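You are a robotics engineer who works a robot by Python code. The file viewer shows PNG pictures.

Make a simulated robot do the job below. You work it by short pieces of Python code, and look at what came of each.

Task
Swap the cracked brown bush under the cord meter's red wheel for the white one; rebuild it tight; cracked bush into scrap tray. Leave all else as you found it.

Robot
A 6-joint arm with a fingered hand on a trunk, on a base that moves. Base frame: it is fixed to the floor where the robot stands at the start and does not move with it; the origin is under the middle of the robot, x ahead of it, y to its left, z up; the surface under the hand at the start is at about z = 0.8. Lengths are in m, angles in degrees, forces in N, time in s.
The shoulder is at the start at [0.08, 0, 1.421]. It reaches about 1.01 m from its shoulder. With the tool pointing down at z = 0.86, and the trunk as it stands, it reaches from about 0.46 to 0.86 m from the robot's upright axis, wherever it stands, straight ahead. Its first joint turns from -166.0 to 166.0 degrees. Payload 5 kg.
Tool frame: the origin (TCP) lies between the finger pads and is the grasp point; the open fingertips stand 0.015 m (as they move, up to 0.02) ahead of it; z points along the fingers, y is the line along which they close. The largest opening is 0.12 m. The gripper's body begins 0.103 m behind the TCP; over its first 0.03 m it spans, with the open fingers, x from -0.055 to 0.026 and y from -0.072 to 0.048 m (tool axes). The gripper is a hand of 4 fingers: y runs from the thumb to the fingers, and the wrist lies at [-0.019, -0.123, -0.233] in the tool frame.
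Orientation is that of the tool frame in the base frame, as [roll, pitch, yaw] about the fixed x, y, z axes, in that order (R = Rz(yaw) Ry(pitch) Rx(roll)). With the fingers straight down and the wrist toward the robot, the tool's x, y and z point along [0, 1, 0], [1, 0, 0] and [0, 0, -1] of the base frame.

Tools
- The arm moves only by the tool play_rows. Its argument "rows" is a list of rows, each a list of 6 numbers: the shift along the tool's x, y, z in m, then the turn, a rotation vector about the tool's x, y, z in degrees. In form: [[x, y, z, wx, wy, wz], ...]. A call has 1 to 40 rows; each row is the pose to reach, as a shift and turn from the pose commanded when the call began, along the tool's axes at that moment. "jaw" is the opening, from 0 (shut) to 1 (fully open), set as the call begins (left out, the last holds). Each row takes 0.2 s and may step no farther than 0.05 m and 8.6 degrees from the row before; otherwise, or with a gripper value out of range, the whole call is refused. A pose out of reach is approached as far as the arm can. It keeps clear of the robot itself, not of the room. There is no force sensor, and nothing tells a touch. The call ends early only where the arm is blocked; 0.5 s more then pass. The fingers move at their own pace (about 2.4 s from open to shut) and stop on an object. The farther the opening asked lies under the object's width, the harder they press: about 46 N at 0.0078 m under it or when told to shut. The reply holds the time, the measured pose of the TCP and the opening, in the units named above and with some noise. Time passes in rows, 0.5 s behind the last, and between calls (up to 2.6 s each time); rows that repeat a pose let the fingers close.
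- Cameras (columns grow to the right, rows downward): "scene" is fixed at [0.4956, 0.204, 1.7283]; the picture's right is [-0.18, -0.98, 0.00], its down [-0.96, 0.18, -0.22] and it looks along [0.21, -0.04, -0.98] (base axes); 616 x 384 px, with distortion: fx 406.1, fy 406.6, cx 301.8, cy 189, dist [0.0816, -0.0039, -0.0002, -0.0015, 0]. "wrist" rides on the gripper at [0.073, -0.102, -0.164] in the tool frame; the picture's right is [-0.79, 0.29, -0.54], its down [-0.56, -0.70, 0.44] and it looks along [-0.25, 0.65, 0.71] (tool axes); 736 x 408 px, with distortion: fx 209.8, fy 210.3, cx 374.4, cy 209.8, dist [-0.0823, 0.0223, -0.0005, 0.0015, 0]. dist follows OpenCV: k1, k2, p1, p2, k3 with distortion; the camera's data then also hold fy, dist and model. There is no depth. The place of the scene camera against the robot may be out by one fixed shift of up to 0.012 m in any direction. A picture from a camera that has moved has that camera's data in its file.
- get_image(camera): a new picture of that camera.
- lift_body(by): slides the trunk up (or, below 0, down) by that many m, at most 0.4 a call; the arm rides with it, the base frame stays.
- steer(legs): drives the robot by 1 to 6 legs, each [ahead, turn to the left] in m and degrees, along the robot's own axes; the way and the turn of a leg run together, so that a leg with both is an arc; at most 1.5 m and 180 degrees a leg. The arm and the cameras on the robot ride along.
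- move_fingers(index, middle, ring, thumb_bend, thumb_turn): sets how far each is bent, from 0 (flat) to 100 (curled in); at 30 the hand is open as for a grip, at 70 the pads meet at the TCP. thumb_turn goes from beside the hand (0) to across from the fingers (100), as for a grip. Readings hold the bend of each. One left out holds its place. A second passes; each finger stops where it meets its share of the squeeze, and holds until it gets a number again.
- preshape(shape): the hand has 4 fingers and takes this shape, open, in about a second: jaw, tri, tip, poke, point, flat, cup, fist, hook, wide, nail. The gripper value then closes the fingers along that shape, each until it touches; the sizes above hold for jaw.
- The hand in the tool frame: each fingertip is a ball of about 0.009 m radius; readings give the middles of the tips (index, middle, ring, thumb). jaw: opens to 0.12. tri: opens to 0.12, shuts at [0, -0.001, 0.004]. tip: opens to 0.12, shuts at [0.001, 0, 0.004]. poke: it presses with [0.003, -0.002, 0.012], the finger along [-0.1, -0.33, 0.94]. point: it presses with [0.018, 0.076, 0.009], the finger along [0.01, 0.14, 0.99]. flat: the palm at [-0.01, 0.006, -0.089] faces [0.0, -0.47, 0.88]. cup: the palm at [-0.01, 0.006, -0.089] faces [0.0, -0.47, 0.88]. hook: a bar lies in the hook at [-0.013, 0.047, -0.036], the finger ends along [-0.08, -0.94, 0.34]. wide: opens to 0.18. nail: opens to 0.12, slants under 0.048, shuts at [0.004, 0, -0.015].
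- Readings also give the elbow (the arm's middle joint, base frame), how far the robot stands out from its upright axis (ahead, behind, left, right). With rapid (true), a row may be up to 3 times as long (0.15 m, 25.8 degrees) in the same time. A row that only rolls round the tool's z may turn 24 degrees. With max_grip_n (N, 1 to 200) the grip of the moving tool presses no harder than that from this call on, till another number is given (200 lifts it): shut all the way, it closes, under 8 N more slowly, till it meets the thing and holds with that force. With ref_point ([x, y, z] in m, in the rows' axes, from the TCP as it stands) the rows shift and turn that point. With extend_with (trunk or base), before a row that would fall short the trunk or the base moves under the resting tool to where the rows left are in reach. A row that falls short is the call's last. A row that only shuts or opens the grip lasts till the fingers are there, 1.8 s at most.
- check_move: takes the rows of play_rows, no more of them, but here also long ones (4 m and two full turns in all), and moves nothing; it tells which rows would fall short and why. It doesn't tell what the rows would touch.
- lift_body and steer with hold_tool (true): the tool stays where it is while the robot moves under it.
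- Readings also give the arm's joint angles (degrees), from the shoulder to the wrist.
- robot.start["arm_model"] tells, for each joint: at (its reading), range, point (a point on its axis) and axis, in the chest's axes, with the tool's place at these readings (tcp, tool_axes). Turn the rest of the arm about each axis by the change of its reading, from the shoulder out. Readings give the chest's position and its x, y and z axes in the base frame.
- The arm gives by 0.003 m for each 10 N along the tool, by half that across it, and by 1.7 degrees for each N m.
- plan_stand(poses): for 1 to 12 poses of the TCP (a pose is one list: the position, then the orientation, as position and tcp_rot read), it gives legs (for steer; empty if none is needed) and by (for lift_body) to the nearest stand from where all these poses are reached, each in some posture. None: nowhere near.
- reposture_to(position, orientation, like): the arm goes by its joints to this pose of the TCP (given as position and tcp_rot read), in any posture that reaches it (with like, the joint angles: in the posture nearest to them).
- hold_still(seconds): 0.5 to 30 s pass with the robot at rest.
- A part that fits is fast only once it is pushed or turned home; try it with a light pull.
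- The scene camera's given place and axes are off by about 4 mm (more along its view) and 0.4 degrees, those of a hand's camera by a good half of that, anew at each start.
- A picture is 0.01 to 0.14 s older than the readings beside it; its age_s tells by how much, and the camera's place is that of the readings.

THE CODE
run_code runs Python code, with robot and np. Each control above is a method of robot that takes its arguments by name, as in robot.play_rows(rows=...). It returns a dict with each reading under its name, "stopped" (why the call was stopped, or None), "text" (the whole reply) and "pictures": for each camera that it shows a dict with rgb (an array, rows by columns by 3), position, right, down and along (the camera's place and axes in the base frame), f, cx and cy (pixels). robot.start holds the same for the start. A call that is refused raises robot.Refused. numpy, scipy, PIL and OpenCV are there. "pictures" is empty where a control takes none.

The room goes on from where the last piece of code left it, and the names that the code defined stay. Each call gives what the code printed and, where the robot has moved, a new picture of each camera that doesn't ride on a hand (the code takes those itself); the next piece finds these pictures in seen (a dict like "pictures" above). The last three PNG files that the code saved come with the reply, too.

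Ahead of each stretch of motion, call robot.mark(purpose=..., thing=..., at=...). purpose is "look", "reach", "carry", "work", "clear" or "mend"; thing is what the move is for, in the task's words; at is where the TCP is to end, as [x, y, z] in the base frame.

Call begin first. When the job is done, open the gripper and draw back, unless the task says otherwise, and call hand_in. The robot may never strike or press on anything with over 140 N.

Request:
begin()

```text
The code runs in /workdir/runs/start0.
clock: 0.0
position: [0.7113, -0.0772, 1.0242]
tcp_rot: [180.0, 0.0, 90.0]
gripper_width: 0.1195
shape: jaw
bend: [30.0, 30.0, 30.0, 30.0, 97.0]
fingertips: [[0.0076, 0.0674, 0.0046], [-0.0145, 0.069, 0.0047], [-0.0361, 0.0697, -0.0002], [0.0009, -0.0697, 0.0025]]
joint angles: [10.7, 27.9, 0.0, 100.0, 6.4, -91.4, -8.4]
elbow: [0.3008, -0.0433, 1.0799]
trunk travel left (down, up): [-0.7, 0.14]
robot x, y, heading: [-0.0026, 0.0026, -0.1]
stands out: [0.802, 0.296, 0.338, 0.338]
chest position: [-0.0008, 0.0002, 1.4196]
chest axes: [[1.0, 0.0, -0.0001], [0.0, 1.0, 0.0], [0.0001, 0.0, 1.0]]
at 0 s; pictures: scene
```

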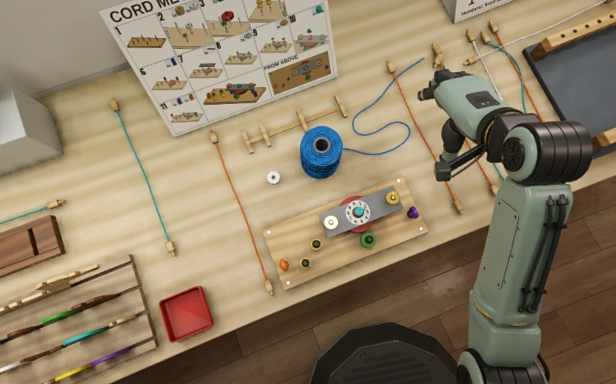

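```python
from PIL import Image
import json
print({k:v for k,v in robot.start.items() if k not in('pictures','text')})
s=robot.get_image(camera='scene'); w=robot.get_image(camera='wrist')
print(s.keys())
S=s['pictures']['scene'];W=w['pictures']['wrist']
for p in (S,W): print({k:v for k,v in p.items() if k!='rgb'})
def save(p,name,box=None,k=2):
    im=Image.fromarray(p['rgb'] if isinstance(p,dict) else p)
    if box: im=im.crop(box)
    im=im.resize((int(im.width*k),int(im.height*k)),Image.LANCZOS); im.save(name)
save(S,'s.png',(250,160,450,300),6)
save(S,'s2.png',(90,0,350,145),5)
save(W,'w.png',None,2)
```

```text
{'stopped': None, 'clock': 0.0, 'position': [0.7113, -0.0772, 1.0242], 'tcp_rot': [180.0, 0.0, 90.0], 'gripper_width': 0.1195, 'shape': 'jaw', 'bend': [30.0, 30.0, 30.0, 30.0, 97.0], 'fingertips': [[0.0076, 0.0674, 0.0046], [-0.0145, 0.069, 0.0047], [-0.0361, 0.0697, -0.0002], [0.0009, -0.0697, 0.0025]], 'joint angles': [10.7, 27.9, 0.0, 100.0, 6.4, -91.4, -8.4], 'elbow': [0.3008, -0.0433, 1.0799], 'trunk travel left (down, up)': [-0.7, 0.14], 'robot x, y, heading': [-0.0026, 0.0026, -0.1], 'stands out': [0.802, 0.296, 0.338, 0.338], 'chest position': [-0.0008, 0.0002, 1.4196], 'chest axes': [[1.0, 0.0, -0.0001], [0.0, 1.0, 0.0], [0.0001, 0.0, 1.0]], 'arm_model': {'at': [10.73, 27.9, 0.0, 100.05, 6.43, -91.42, -8.44], 'range': [[-164.0, 164.0], [-66.0, 124.0], [0.0, 0.0], [2.0, 147.0], [-164.0, 164.0], [-115.0, 115.0], [-172.0, 172.0]], 'point': [[0.0799, 0.0, 0.1051], [0.0799, 0.0, 0.0001], [0.136, -0.0106, -0.1079], [0.3007, -0.0418, -0.3416], [0.4083, -0.0622, -0.3052], [0.5874, -0.0961, -0.1631], [0.6295, -0.0961, -0.219]], 'axis': [[0.0001, 0.0, -1.0], [-0.1862, -0.9825, 0.0], [0.0, 0.0, 0.0], [-0.1862, -0.9825, 0.0], [0.7747, -0.1468, 0.615], [-0.1173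, -0.9892, -0.0883], [0.6019, -0.0001, -0.7985]], 'slides': [False, False, False, False, False, False, False], 'tcp': [0.7104, -0.0767, -0.396], 'tool_axes': [[0.0001, 1.0, -0.0001], [1.0, -0.0001, 0.0001], [0.0001, -0.0001, -1.0]]}}
dict_keys(['stopped', 'text', 'taken', 'pictures'])
{'position': array([0.4956, 0.204 , 1.7283]), 'right': array([-0.1845, -0.9828,  0.    ]), 'down': array([-0.9594,  0.18  , -0.2173]), 'along': array([ 0.2135, -0.0401, -0.9761]), 'f': 406.1, 'cx': 301.8, 'cy': 189.0, 'fy': 406.6, 'dist': array([ 0.0816, -0.0039, -0.0002, -0.0015,  0.    ]), 'model': 'radial', 'age_s': 0.1}
{'position': array([ 0.6092, -0.002 ,  1.1878]), 'right': array([ 0.287 , -0.7905,  0.5411]), 'down': array([-0.7002, -0.5586, -0.4446]), 'along': array([ 0.6537, -0.2513, -0.7138]), 'f': 209.8, 'cx': 374.4, 'cy': 209.8, 'fy': 210.3, 'dist': array([-0.0823,  0.0223, -0.0005,  0.0015,  0.    ]), 'model': 'radial', 'age_s': 0.038}
at 0 s; pictures: s.png, s2.png, w.png
```

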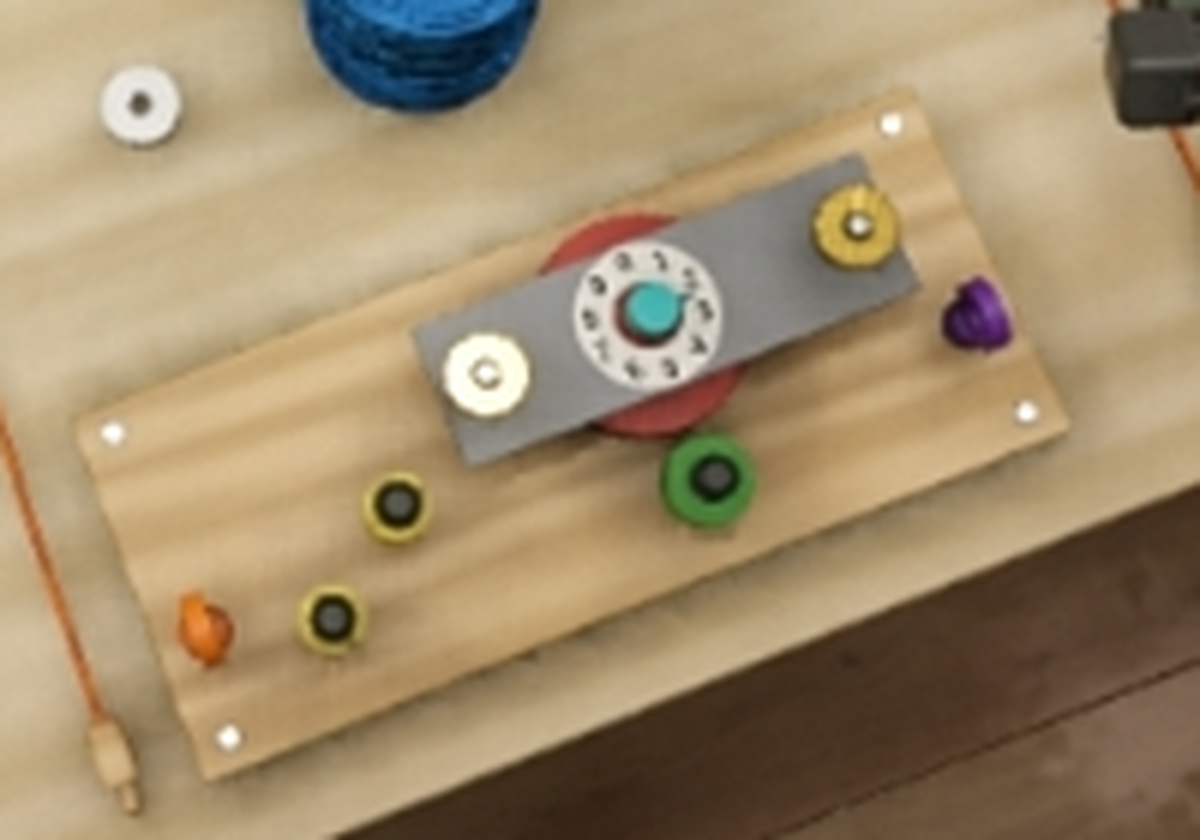

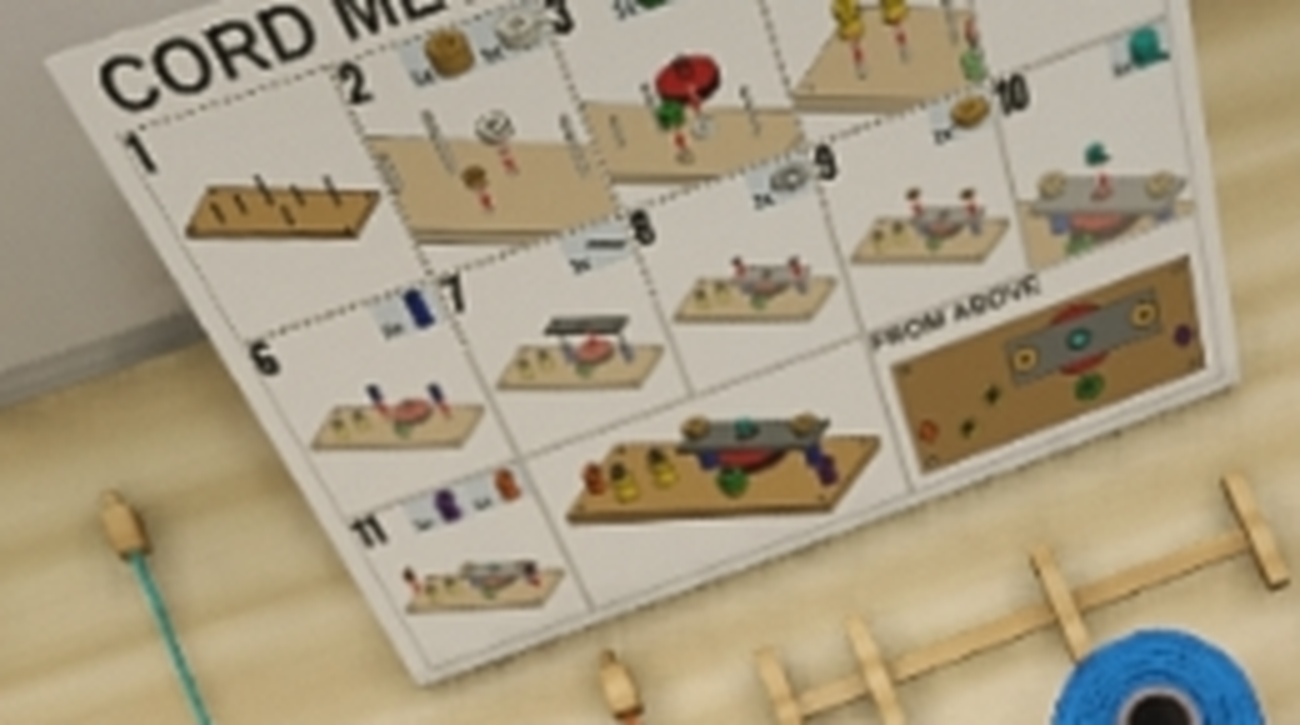

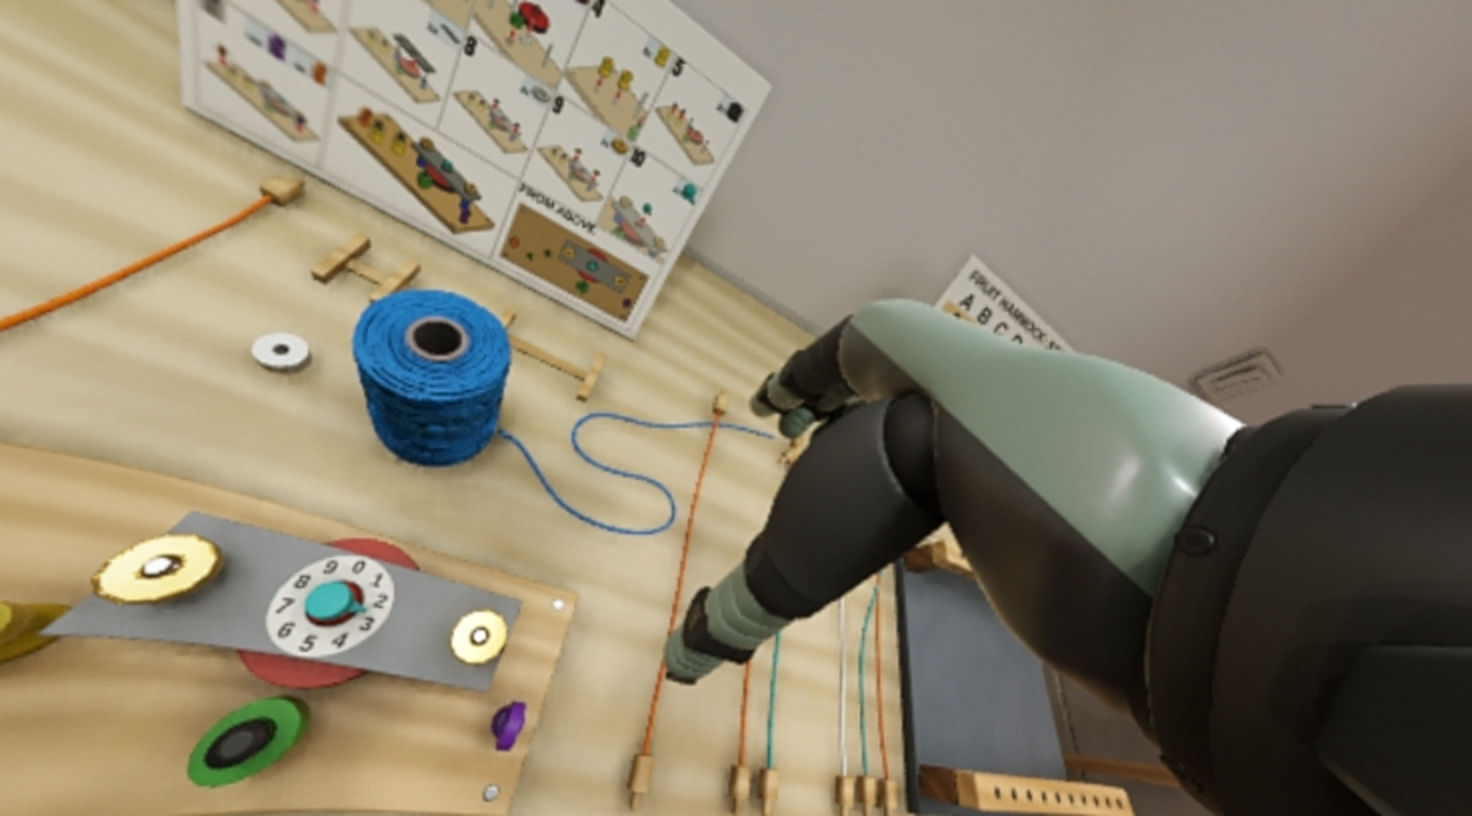

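```python
import cv2
def grab(cam,n=6):
    ps=[robot.get_image(camera=cam)['pictures'][cam] for i in range(n)]
    p=dict(ps[-1]); p['rgb']=np.mean([q['rgb'].astype(float) for q in ps],0).round().astype(np.uint8)
    return p
S0=grab('scene',10); W0=grab('wrist',10)
print(s['text'])
def K(p): return np.array([[p['f'],0,p['cx']],[0,p['fy'],p['cy']],[0,0,1.]])
def Rc(p): return np.array([p['right'],p['down'],p['along']])
def ray(p,u,v):
    x=cv2.undistortPointsIter(np.array([[[u,v]]],float),K(p),np.array(p['dist'],float),None,None,(3,100,1e-9))[0,0]
    d=Rc(p).T@np.array([x[0],x[1],1]); return d/np.linalg.norm(d)
def atz(p,u,v,z):
    d=ray(p,u,v);o=np.array(p['position']); return o+d*(z-o[2])/d[2]
def proj(p,X):
    X=np.atleast_2d(np.array(X,float)); c=(X-p['position'])@Rc(p).T
    return cv2.projectPoints(c,np.zeros(3),np.zeros(3),K(p),np.array(p['dist'],float))[0][:,0]
def tri(*obs):
    A=np.zeros((3,3));b=np.zeros(3)
    for p,u,v in obs:
        d=ray(p,u,v);M=np.eye(3)-np.outer(d,d);A+=M;b+=M@p['position']
    X=np.linalg.solve(A,b)
    return X,[np.round(proj(p,X)[0]-[u,v],2) for p,u,v in obs]
save(W0,'w1.png',(80,0,400,175),5)
save(W0,'w2.png',(0,230,320,408),5)
save(S0,'s.png',None,2.5)
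```

```text
taken
at 0 s; pictures: w1.png, w2.png, s.png
```

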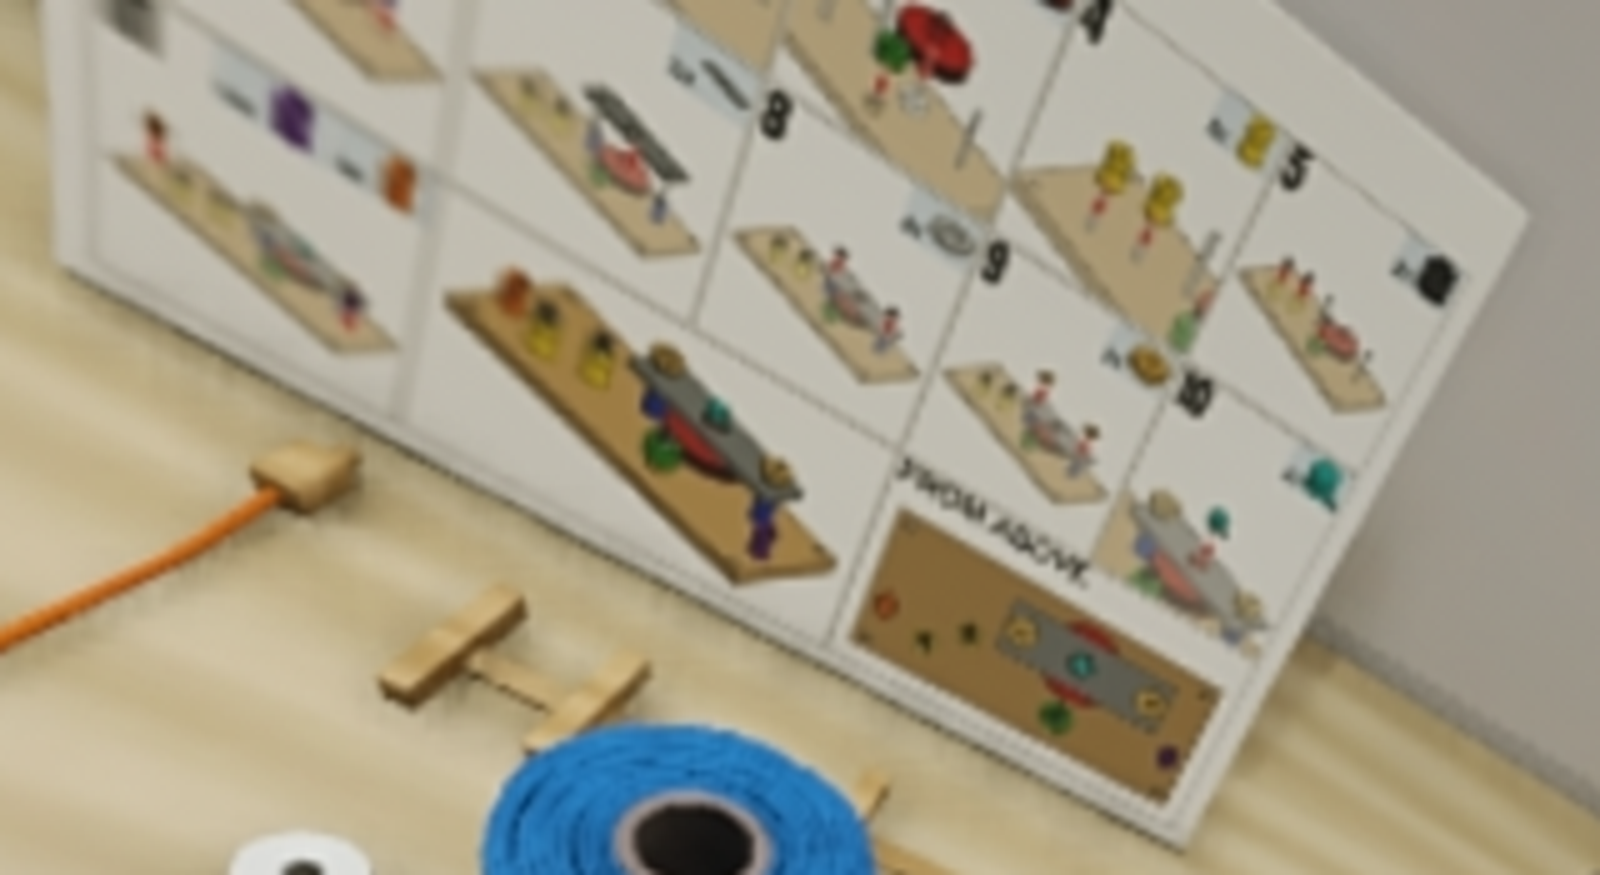

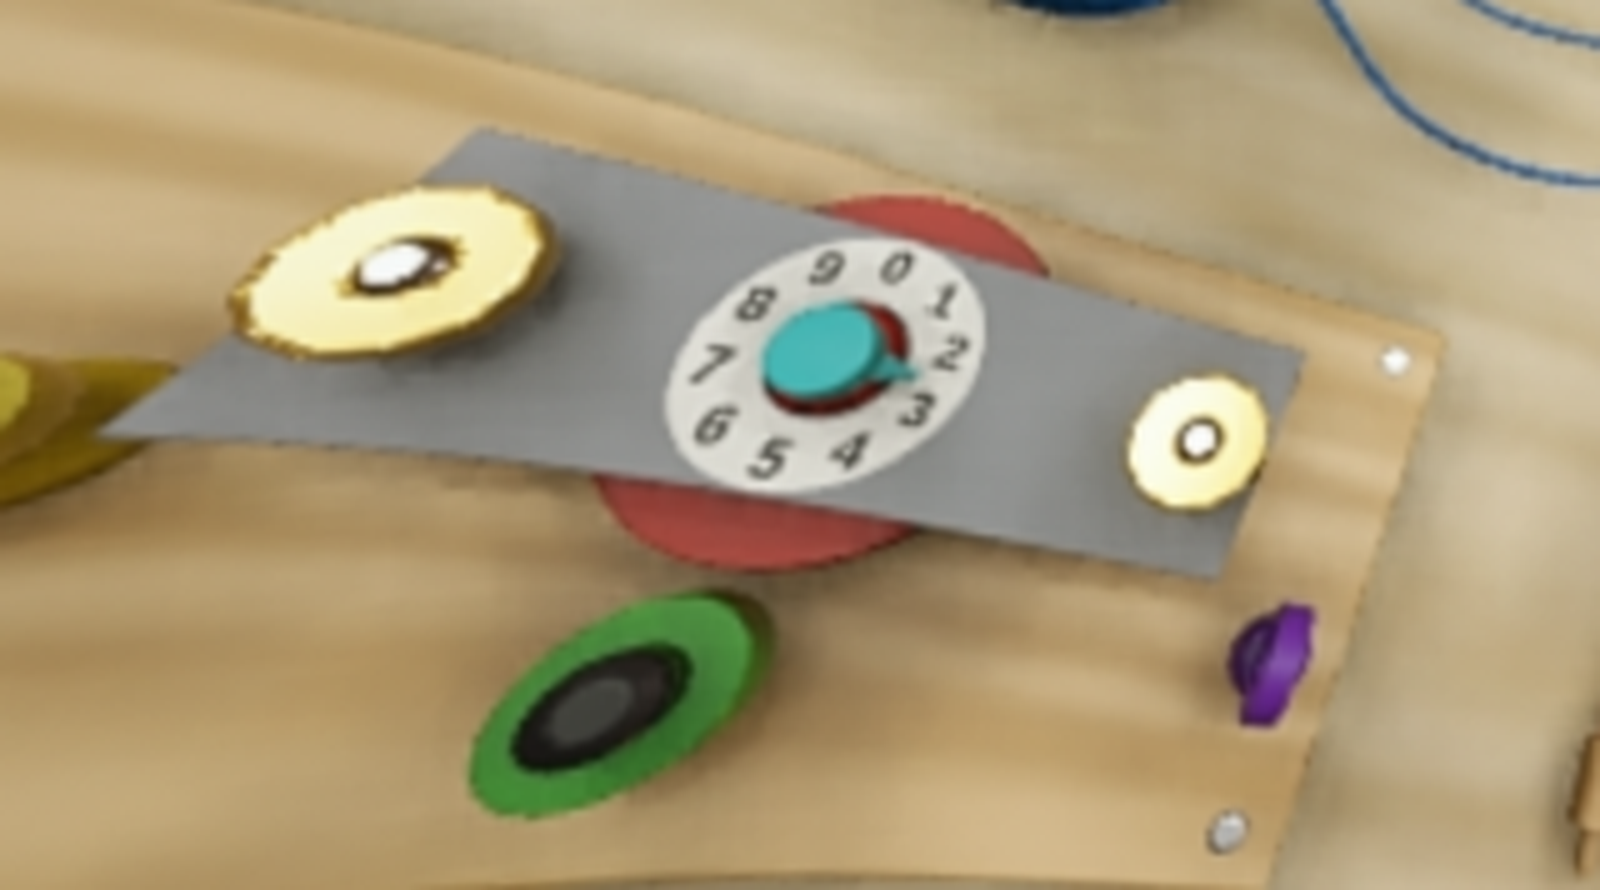

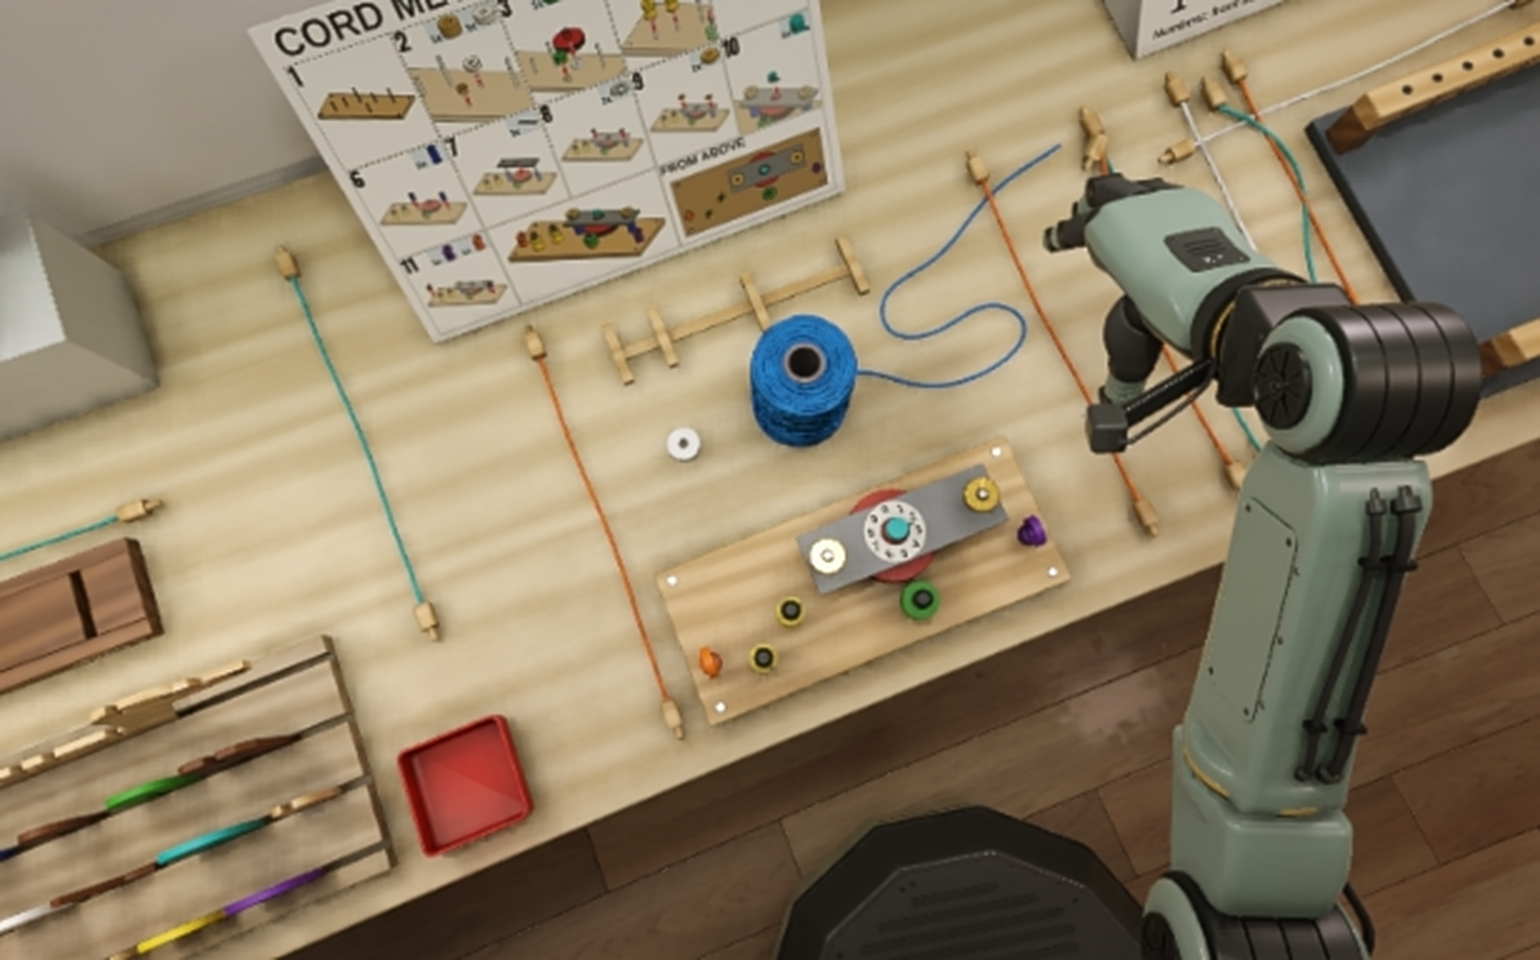

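```python
np.set_printoptions(precision=4,suppress=True,linewidth=150)
def uv(X,Y,x0,y0,k): return (x0+(X+.5)/k-.5, y0+(Y+.5)/k-.5)
a=lambda X,Y:(S0,*uv(X,Y,250,160,6)); b=lambda X,Y:(W0,*uv(X,Y,0,230,5)); c=lambda X,Y:(W0,*uv(X,Y,0,0,2))
F={'studL':(a(486,373),b(392,266)),'studR':(a(858,225),b(1200,440)),'ptr':(a(654,309),b(820,348)),
'pTL':(a(412,331),b(482,128)),'pTR':(a(859,152),b(1304,352)),'pBR':(a(921,288),b(1219,578)),'pBL':(a(470,466),b(97,434)),
'sTR':(a(891,123),b(1394,360)),'sBR':(a(1026,412),b(1228,831)),'white':(a(141,103),c(281,349)),'gcap':(a(715,477),b(592,708)),
'spool':((S0,*uv(804,362,0,0,2.5)),c(437,339))}
for k,v in F.items(): print(k,*tri(*v))
for n,(x,y) in dict(tray1=(398,757),tray2=(501,714),tray3=(534,815),tray4=(428,857)).items(): print(n,atz(S0,*uv(x,y,0,0,2.5),0.825))
for n,(x,y) in dict(b1=(656,577),b2=(1000,437),b3=(1071,577),b4=(712,724)).items(): print(n,atz(S0,*uv(x,y,0,0,2.5),0.812))
print(robot.start['text'])
```

```text
studL [0.5999 0.1247 0.897 ] [array([-0.27, -0.53]), array([-1.5 ,  1.59])]
studR [ 0.6237 -0.0061  0.9201] [array([-0.49, -0.72]), array([-0.49,  1.93])]
ptr [0.611  0.0643 0.9015] [array([-0.43, -0.78]), array([-1.09,  2.07])]
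pTL [0.6222 0.1453 0.8763] [array([-0.25, -0.66]), array([-1.54,  1.49])]
pTR [ 0.6483 -0.014   0.9153] [array([-0.15, -0.35]), array([-0.33,  0.77])]
pBR [ 0.6029 -0.0267  0.8972] [array([-1.25, -1.09]), array([0.01, 3.56])]
pBL [0.572  0.1351 0.8775] [array([-0.45, -0.72]), array([-3.14,  2.91])]
sTR [ 0.6608 -0.0351  0.8876] [array([-0.  ,  0.02]), array([-0.01,  0.02])]
sBR [ 0.5586 -0.0658  0.8421] [array([-2.33, -0.81]), array([1.84, 4.31])]
white [0.7329 0.2264 0.8237] [array([0.04, 0.46]), array([ 0.7 , -0.46])]
gcap [0.5537 0.0534 0.8776] [array([-1.09, -1.07]), array([-1.76,  4.73])]
spool [0.7524 0.1154 0.9303] [array([-0.22,  1.29]), array([ 2.04, -1.07])]
tray1 [0.5077 0.5085 0.825 ]
tray2 [0.5257 0.42   0.825 ]
tray3 [0.4394 0.4029 0.825 ]
tray4 [0.4243 0.492  0.825 ]
b1 [0.6184 0.272  0.812 ]
b2 [ 0.6879 -0.0633  0.812 ]
b3 [ 0.5501 -0.0947  0.812 ]
b4 [0.483  0.2446 0.812 ]
clock: 0.0
position: [0.7113, -0.0772, 1.0242]
tcp_rot: [180.0, 0.0, 90.0]
gripper_width: 0.1195
shape: jaw
bend: [30.0, 30.0, 30.0, 30.0, 97.0]
fingertips: [[0.0076, 0.0674, 0.0046], [-0.0145, 0.069, 0.0047], [-0.0361, 0.0697, -0.0002], [0.0009, -0.0697, 0.0025]]
joint angles: [10.7, 27.9, 0.0, 100.0, 6.4, -91.4, -8.4]
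elbow: [0.3008, -0.0433, 1.0799]
trunk travel left (down, up): [-0.7, 0.14]
robot x, y, heading: [-0.0026, 0.0026, -0.1]
stands out: [0.802, 0.296, 0.338, 0.338]
chest position: [-0.0008, 0.0002, 1.4196]
chest axes: [[1.0, 0.0, -0.0001], [0.0, 1.0, 0.0], [0.0001, 0.0, 1.0]]
at 0 s; pictures: none, as the robot has not moved
```

```python
from scipy.spatial.transform import Rotation as Rot, Slerp
from scipy.optimize import least_squares
AM=robot.start['arm_model']; q0=np.array(AM['at']); PT=np.array(AM['point']); AX=np.array(AM['axis']); RG=np.array(AM['range'])
T0p=np.array(AM['tcp']); T0R=np.array(AM['tool_axes']).T
CH=np.array(robot.start['chest position'])
J=[0,1,3,4,5,6]
def fk(q,ch=None,full=False):
    ch=CH if ch is None else ch
    R=np.eye(3);t=np.zeros(3);pts=[]
    for i in J:
        pts.append(R@PT[i]+t+ch)
        Ri=Rot.from_rotvec(AX[i]/np.linalg.norm(AX[i])*np.radians(q[i]-q0[i])).as_matrix()
        t=t+R@(PT[i]-Ri@PT[i]);R=R@Ri
    if full: return R@T0p+t+ch,R@T0R,pts
    return R@T0p+t+ch,R@T0R
def ik(p,R,qs,ch=None):
    def f(x):
        q=np.array(qs,float);q[J]=x;pp,RR=fk(q,ch)
        return np.r_[pp-p,0.3*Rot.from_matrix(RR@R.T).as_rotvec()]
    r=least_squares(f,np.clip(np.array(qs,float)[J],RG[J,0]+.01,RG[J,1]-.01),bounds=(RG[J,0],RG[J,1]),x_scale=50)
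    q=np.array(qs,float);q[J]=r.x;return q,np.linalg.norm(r.fun)
def RY(yaw,roll=180,pitch=0): return Rot.from_euler('xyz',[roll,pitch,yaw],degrees=True).as_matrix()
for P in ([0.6,0.125,0.885],[0.625,-0.005,0.885]):
  print(P)
  for sgn in (1,-1):
    q=q0.copy()
    for d in range(0,200,15):
        q,e=ik(np.array(P),RY(90+sgn*d),q); print(90+sgn*d,np.round(q,0),round(e,4))
        if e>0.01: break
```

```text
[0.6, 0.125, 0.885]
90 [-15.   6.   0. 107.  -9. -77.  14.] 0.0
105 [-10.   7.   0. 106.   3. -76.  -4.] 0.0
120 [ -6.   8.   0. 104.  14. -78. -22.] 0.0
135 [ -3.  11.   0. 100.  24. -83. -39.] 0.0
150 [ -1.  15.   0.  95.  31. -89. -54.] 0.0
165 [ -0.  20.   0.  89.  36. -96. -67.] 0.0
180 [  -0.   24.    0.   81.   38. -102.  -80.] 0.0
195 [  -1.   29.    0.   73.   38. -108.  -93.] 0.0
210 [  -3.   34.    0.   65.   36. -114. -107.] 0.0
225 [  -5.   40.    0.   53.   31. -115. -122.] 0.0124
90 [-15.   6.   0. 107.  -9. -77.  14.] 0.0
75 [-19.   8.   0. 105. -20. -81.  32.] 0.0
60 [-23.  10.   0. 102. -29. -88.  48.] 0.0
45 [-25.  14.   0.  97. -35. -95.  62.] 0.0
30 [ -27.   18.    0.   91.  -38. -103.   76.] 0.0
15 [ -27.   22.    0.   84.  -39. -110.   89.] 0.0
0 [ -26.   27.    0.   76.  -37. -115.  103.] 0.0084
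-15 [ -25.   34.    0.   62.  -32. -115.  120.] 0.0336
[0.625, -0.005, 0.885]
90 [  3.   8.   0. 105.   2. -76.  -3.] 0.0
105 [  7.  10.   0. 103.  14. -78. -21.] 0.0
120 [ 11.  13.   0.  99.  23. -82. -38.] 0.0
135 [ 13.  16.   0.  93.  31. -88. -53.] 0.0
150 [ 14.  21.   0.  87.  35. -95. -67.] 0.0
165 [  14.   25.    0.   79.   38. -101.  -80.] 0.0
180 [  13.   30.    0.   71.   38. -107.  -93.] 0.0
195 [  11.   35.    0.   63.   36. -112. -107.] 0.0
210 [   9.   40.    0.   53.   31. -115. -121.] 0.0042
225 [   7.   48.    0.   38.   24. -115. -137.] 0.0115
90 [  3.   8.   0. 105.   2. -76.  -3.] 0.0
75 [ -1.   8.   0. 105. -10. -77.  15.] 0.0
60 [ -5.   9.   0. 103. -21. -81.  33.] 0.0
45 [ -9.  12.   0. 100. -29. -88.  49.] 0.0
30 [-11.  15.   0.  95. -35. -95.  63.] 0.0
15 [ -12.   19.    0.   89.  -38. -103.   77.] 0.0
0 [ -13.   24.    0.   81.  -39. -110.   90.] 0.0
-15 [ -12.   29.    0.   73.  -37. -115.  105.] 0.0053
-30 [ -10.   36.    0.   58.  -32. -115.  121.] 0.0282
at 0 s; pictures: none, as the robot has not moved
```

```python
cmd={'p':np.array([0.7113,-0.0772,1.0242]),'R':RY(90)}
LOG=[]
def show(r):
    print('t',r['clock'],'stop',r['stopped'],'pos',r['position'],'rot',r['tcp_rot'],'w',r['gripper_width'],'bend',r['bend'],'\n  tips',r['fingertips'],'\n  q',r['joint angles'],'chest',r['chest position'],'cmd',cmd['p'])
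def rows_from(poses):
    rows=[]
    for p,R in poses:
        rows.append(list(map(float,np.r_[cmd['R'].T@(p-cmd['p']),np.degrees(Rot.from_matrix(cmd['R'].T@R).as_rotvec())])))
    return rows
def seg(p0,R0,p1,R1,v=0.035,w=7.5,ease=True,n=None):
    ang=np.degrees(Rot.from_matrix(R0.T@R1).magnitude()); d=np.linalg.norm(p1-p0)
    k=1.35 if ease else 1
    n=n or max(1,int(np.ceil(k*max(d/v,ang/w)-1e-6)))
    rv=Rot.from_matrix(R0.T@R1).as_rotvec(); out=[]
    for i in range(1,n+1):
        s=i/n
        if ease: s=0.4*s+0.6*(3*s*s-2*s**3)
        out.append((p0+(p1-p0)*s,R0@Rot.from_rotvec(rv*s).as_matrix()))
    return out
def play(poses,quiet=False,**kw):
    global last
    r=robot.play_rows(rows=rows_from(poses),**kw)
    cmd['p'],cmd['R']=poses[-1][0].copy(),poses[-1][1].copy()
    last=r;LOG.append((cmd['p'].copy(),cmd['R'].copy(),{k:v for k,v in r.items() if k!='pictures'}))
    if not quiet: show(r)
    if r['stopped']: print('STOPPED:',r['text'])
    return r
def go(p,yaw=None,R=None,v=0.035,w=7.5,ease=True,n=None,**kw):
    R=RY(yaw) if yaw is not None else (cmd['R'] if R is None else R)
    return play(seg(cmd['p'],cmd['R'],np.array(p,float),R,v,w,ease,n),**kw)
robot.mark(purpose='reach',thing='teal pointer on the red wheel',at=[0.611,0.064,0.89])
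r=robot.preshape(shape='tri'); show(r)
r=go([0.613,0.062,0.975],yaw=101.7,jaw=0.45)
print(r['text'], r['pictures'].keys())
W1=grab('wrist'); save(W1,'w.png',None,2)
```

```text
t 0.9 stop None pos [0.7113, -0.0772, 1.0242] rot [180.0, 0.0, 90.0] w 0.1184 bend [31.0, 30.0, 94.0, 30.0, 97.0] 
  tips [[0.0107, 0.068, 0.0041], [-0.0121, 0.0683, 0.0051], [-0.0322, -0.0079, -0.0636], [-0.0002, -0.0699, 0.0018]] 
  q [10.7, 27.9, 0.0, 100.1, 6.4, -91.4, -8.4] chest [-0.0008, 0.0002, 1.4196] cmd [ 0.7113 -0.0772  1.0242]
t 2.8 stop None pos [0.6126, 0.061, 0.9762] rot [-179.8, 0.1, 101.6] w 0.0523 bend [52.0, 52.0, 95.0, 53.0, 100.0] 
  tips [[0.0111, 0.0356, 0.0053], [-0.0109, 0.0355, 0.0043], [-0.0327, -0.0074, -0.0652], [-0.0001, -0.0358, 0.0044]] 
  q [-2.4, 12.2, 0.0, 115.5, 5.3, -91.3, -7.3] chest [-0.0009, 0.0004, 1.4196] cmd [0.613 0.062 0.975]
clock: 2.8
position: [0.6126, 0.061, 0.9762]
tcp_rot: [-179.8, 0.1, 101.6]
gripper_width: 0.0523
shape: tri
bend: [52.0, 52.0, 95.0, 53.0, 100.0]
fingertips: [[0.0111, 0.0356, 0.0053], [-0.0109, 0.0355, 0.0043], [-0.0327, -0.0074, -0.0652], [-0.0001, -0.0358, 0.0044]]
joint angles: [-2.4, 12.2, 0.0, 115.5, 5.3, -91.3, -7.3]
elbow: [0.2048, 0.0046, 1.0316]
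joints allow a turn about the tool's z of: [80.0, -70.0]
trunk travel left (down, up): [-0.7, 0.14]
robot x, y, heading: [-0.0026, 0.0026, -0.1]
stands out: [0.694, 0.296, 0.338, 0.338]
chest position: [-0.0009, 0.0004, 1.4196]
chest axes: [[1.0, 0.0, 0.0], [0.0, 1.0, -0.0001], [0.0, 0.0001, 1.0]] dict_keys([])
at 3 s; pictures: scene, w.png
```

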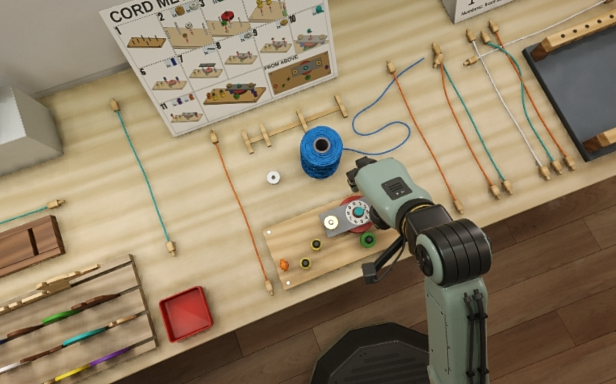

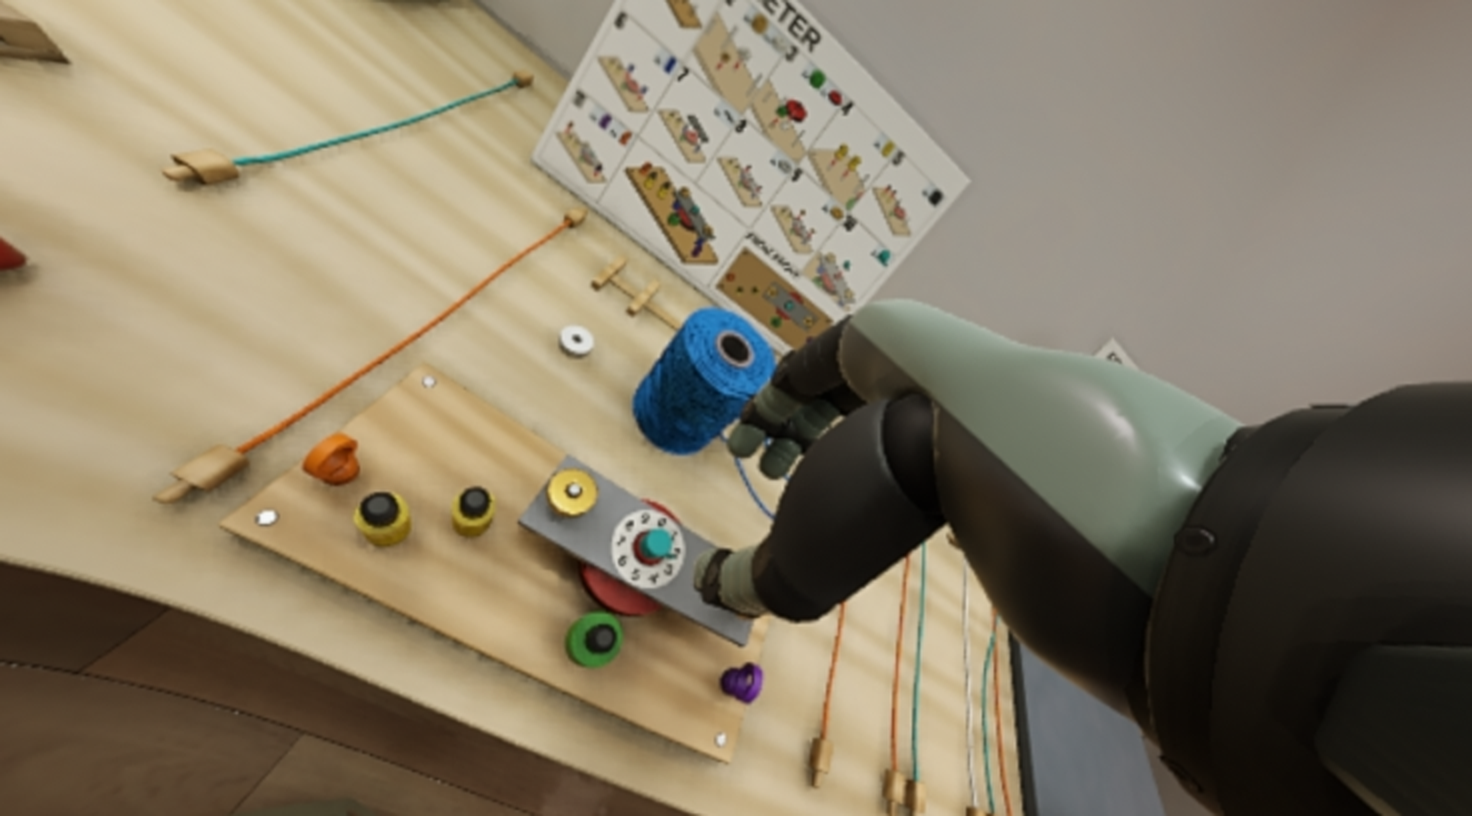

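```python
save(W1,'w.png',(245,215,395,345),9)
save(W1,'w2.png',(100,150,400,400),4)
S1=grab('scene',10)
save(S1,'s.png',(380,0,600,230),4)
print(W1['position'],W1['along'])
```

```text
[0.4981 0.1135 1.1384] [ 0.6887 -0.1195 -0.7152]
at 3 s; pictures: w.png, w2.png, s.png
```

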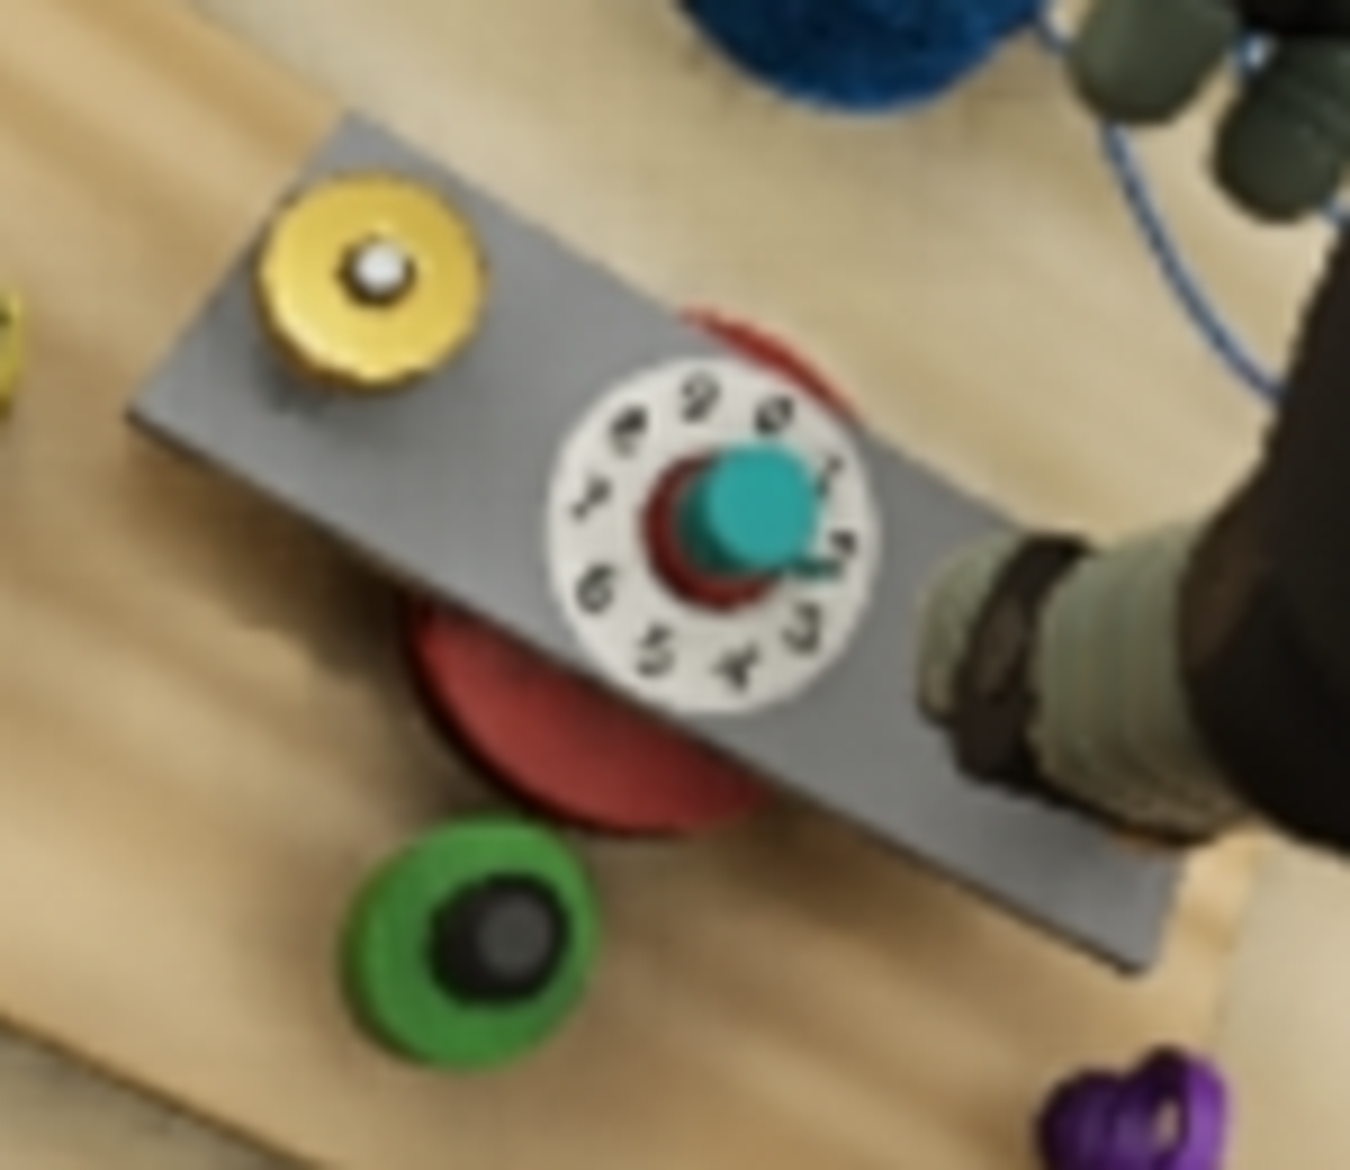

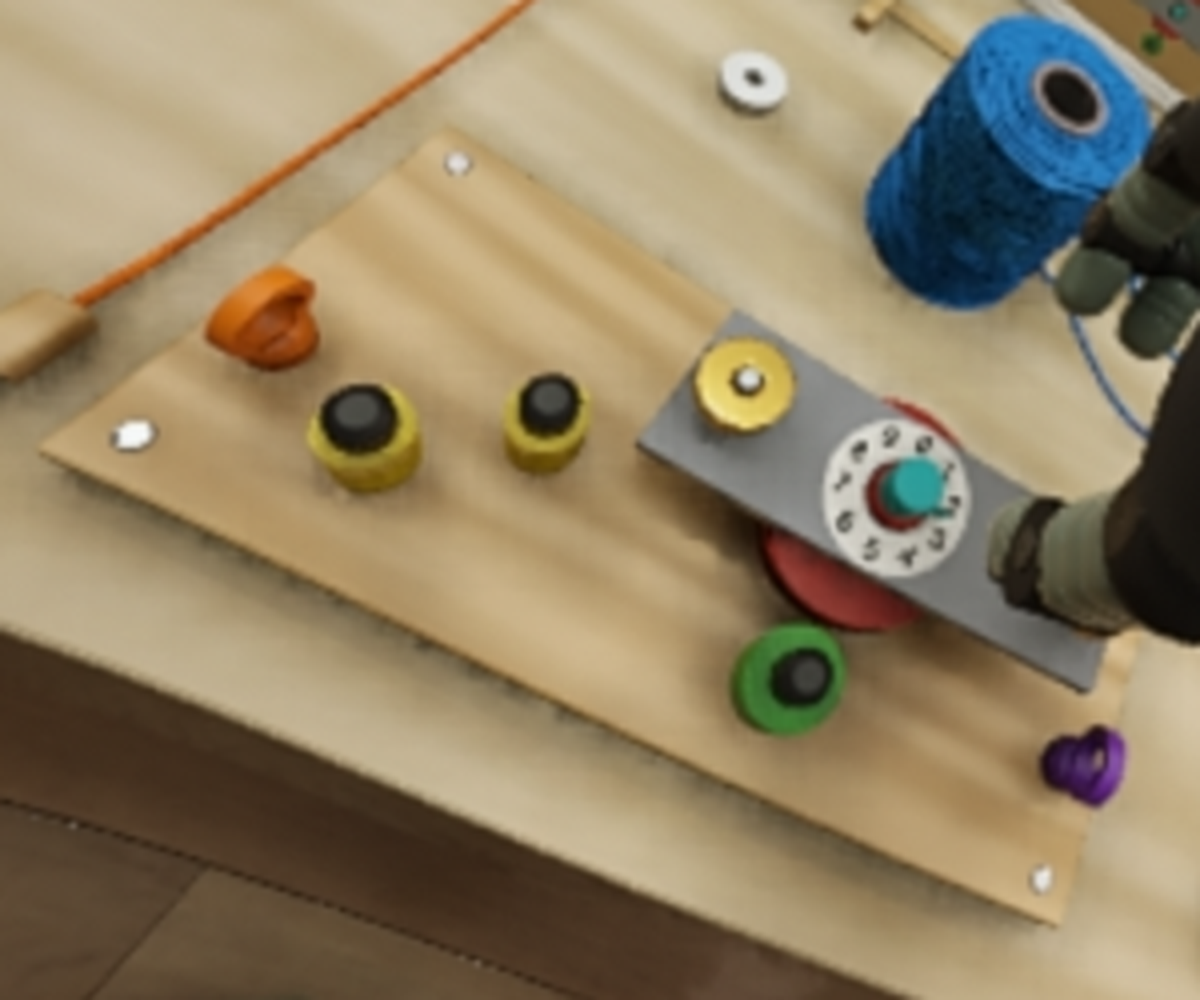

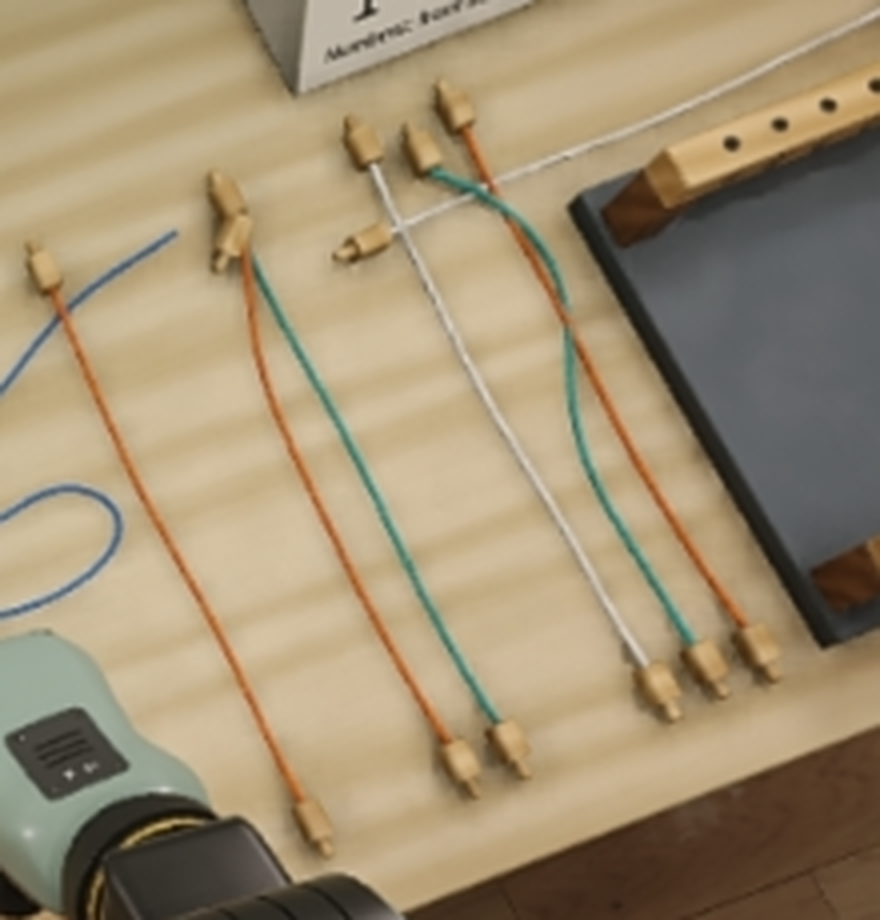

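```python
VIEWS={'S0':S0,'W0':W0,'W1':W1}
OBS=[]
def ob(view,box,**pts):
    for k,(X,Y) in pts.items():
        OBS[:]=[o for o in OBS if not(o[0]==view and o[1]==k)]
        OBS.append((view,k,*uv(X,Y,*box)))
ob('S0',(250,160,6),studL=(486,373),studR=(858,225),ptr=(654,309),pTL=(412,331),pTR=(859,152),pBR=(921,288),pBL=(470,466),sTR=(891,123),sBR=(1026,412),sTL=(113,433),sBL=(229,737),white=(141,103),gcap=(715,477),y1=(399,504),y2=(332,619),dial=(648,314))
ob('S0',(0,0,2.5),spool=(804,362))
ob('W0',(0,230,5),studL=(392,266),studR=(1200,440),ptr=(820,348),pTL=(482,128),pTR=(1304,352),pBR=(1219,578),pBL=(97,434),sTR=(1394,360),sBR=(1228,831),gcap=(592,708))
ob('W0',(0,0,2),white=(281,349),spool=(437,339))
ob('W1',(245,215,9),studL=(379,267),ptr=(762,505),pTL=(355,110),pBL=(128,408),pBR=(1143,966),gcap=(514,934))
ob('W1',(100,150,4),sTL=(457,162),sBL=(134,435),sBR=(1042,879),white=(754,77),spool=(1069,97),y1=(552,400),y2=(359,411))
OBS[:]=[o for o in OBS if o[1]!='dial']
CAL={'S':np.zeros(6),'W':np.zeros(6)}
def corr(p,d):
    R=Rc(p); q=dict(p); q['position']=np.array(p['position'])+R.T@d[:3]
    U,_,Vt=np.linalg.svd(R);R=U@Vt
    R2=Rot.from_rotvec(d[3:]).as_matrix()@R; q['right'],q['down'],q['along']=R2; return q
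def C(p): return corr(p,CAL['S' if p['f']>300 else 'W'])
SAMEZ=[['pTL','pTR','pBR','pBL'],['sTL','sTR','sBL','sBR'],['studL','studR'],['y1','y2']]
PRI=[]
def BA(verbose=True):
    global P3
    names=sorted({o[1] for o in OBS}); vs=sorted({o[0] for o in OBS})
    X0=[]
    for n in names:
        oo=[(VIEWS[o[0]],o[2],o[3]) for o in OBS if o[1]==n]
        X0.append(tri(*oo)[0] if len(oo)>1 else atz(*oo[0],0.83))
    def unpack(x): return x[:6],x[6:12],x[12:12+6*len(vs)].reshape(-1,6),dict(zip(names,x[12+6*len(vs):].reshape(-1,3)))
    def f(x,parts=False):
        cs,cw,dv,P=unpack(x);res=[];rr={}
        for i,v in enumerate(vs):
            cam=corr(VIEWS[v],(cs if v[0]=='S' else cw)+dv[i]); oo=[o for o in OBS if o[0]==v]
            e=proj(cam,[P[o[1]] for o in oo])-np.array([o[2:] for o in oo]); res.append(e.ravel()/0.3)
            for o,ee in zip(oo,e): rr[(v,o[1])]=ee
            res.append(dv[i]/([1e-5]*6 if v[0]=='S' else [3e-4]*3+[7e-4]*3))
        res.append(cs/np.r_[[.007]*3,[.006]*3]);res.append(cw/np.r_[[.002]*3,[.004]*3])
        for g in SAMEZ:
            g=[n for n in g if n in P]; res.append(np.array([P[n][2]-P[g[0]][2] for n in g[1:]])/2e-4)
        for n,val,sg in PRI: res.append((P[n]-val)/np.array(sg))
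        return rr if parts else np.concatenate(res)
    r=least_squares(f,np.r_[np.zeros(12+6*len(vs)),np.ravel(X0)],x_scale=1e-3,loss='soft_l1',f_scale=2)
    CAL['S'],CAL['W'],dv,P3=unpack(r.x)
    cov=np.linalg.pinv(r.jac.T@r.jac); sd=unpack(np.sqrt(np.diag(cov)))[3]
    if verbose:
        print('cal',CAL)
        for n in names: print(n,P3[n],np.round(sd[n]*1e3,1))
        print({k:np.round(v,1) for k,v in f(r.x,True).items() if np.abs(v).max()>0.6})
BA()
```

```text
cal {'S': array([-0.0022, -0.0025,  0.0103,  0.0049,  0.0054,  0.0012]), 'W': array([ 0.001 , -0.0002, -0.    , -0.001 , -0.0012,  0.0034])}
gcap [0.5537 0.0564 0.8605] [2.1 2.  2.5]
pBL [0.5719 0.1412 0.8612] [2.2 2.2 2.5]
pBR [ 0.6059 -0.0289  0.8611] [2.1 2.  2.5]
pTL [0.6245 0.1512 0.8611] [2.3 2.3 2.4]
pTR [ 0.6577 -0.0181  0.8612] [2.3 2.1 2.5]
ptr [0.6133 0.0682 0.8802] [2.2 2.1 2.5]
sBL [0.4971 0.241  0.8154] [2.2 2.6 2.7]
sBR [ 0.5584 -0.0683  0.8155] [2.1 2.  2.7]
sTL [0.6125 0.2645 0.8154] [2.5 2.8 2.7]
sTR [ 0.6743 -0.0449  0.8155] [2.4 2.1 2.7]
spool [0.7573 0.1209 0.9178] [2.6 2.3 2.4]
studL [0.6009 0.1302 0.8819] [2.2 2.2 2.4]
studR [ 0.6284 -0.0074  0.8819] [2.2 2.  2.4]
white [0.7366 0.234  0.8094] [2.8 2.7 2.8]
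y1 [0.5647 0.1671 0.8594] [2.2 2.3 3.1]
y2 [0.5304 0.1975 0.8594] [2.1 2.4 3.1]
{}
at 3 s; pictures: none, as the robot has not moved
```

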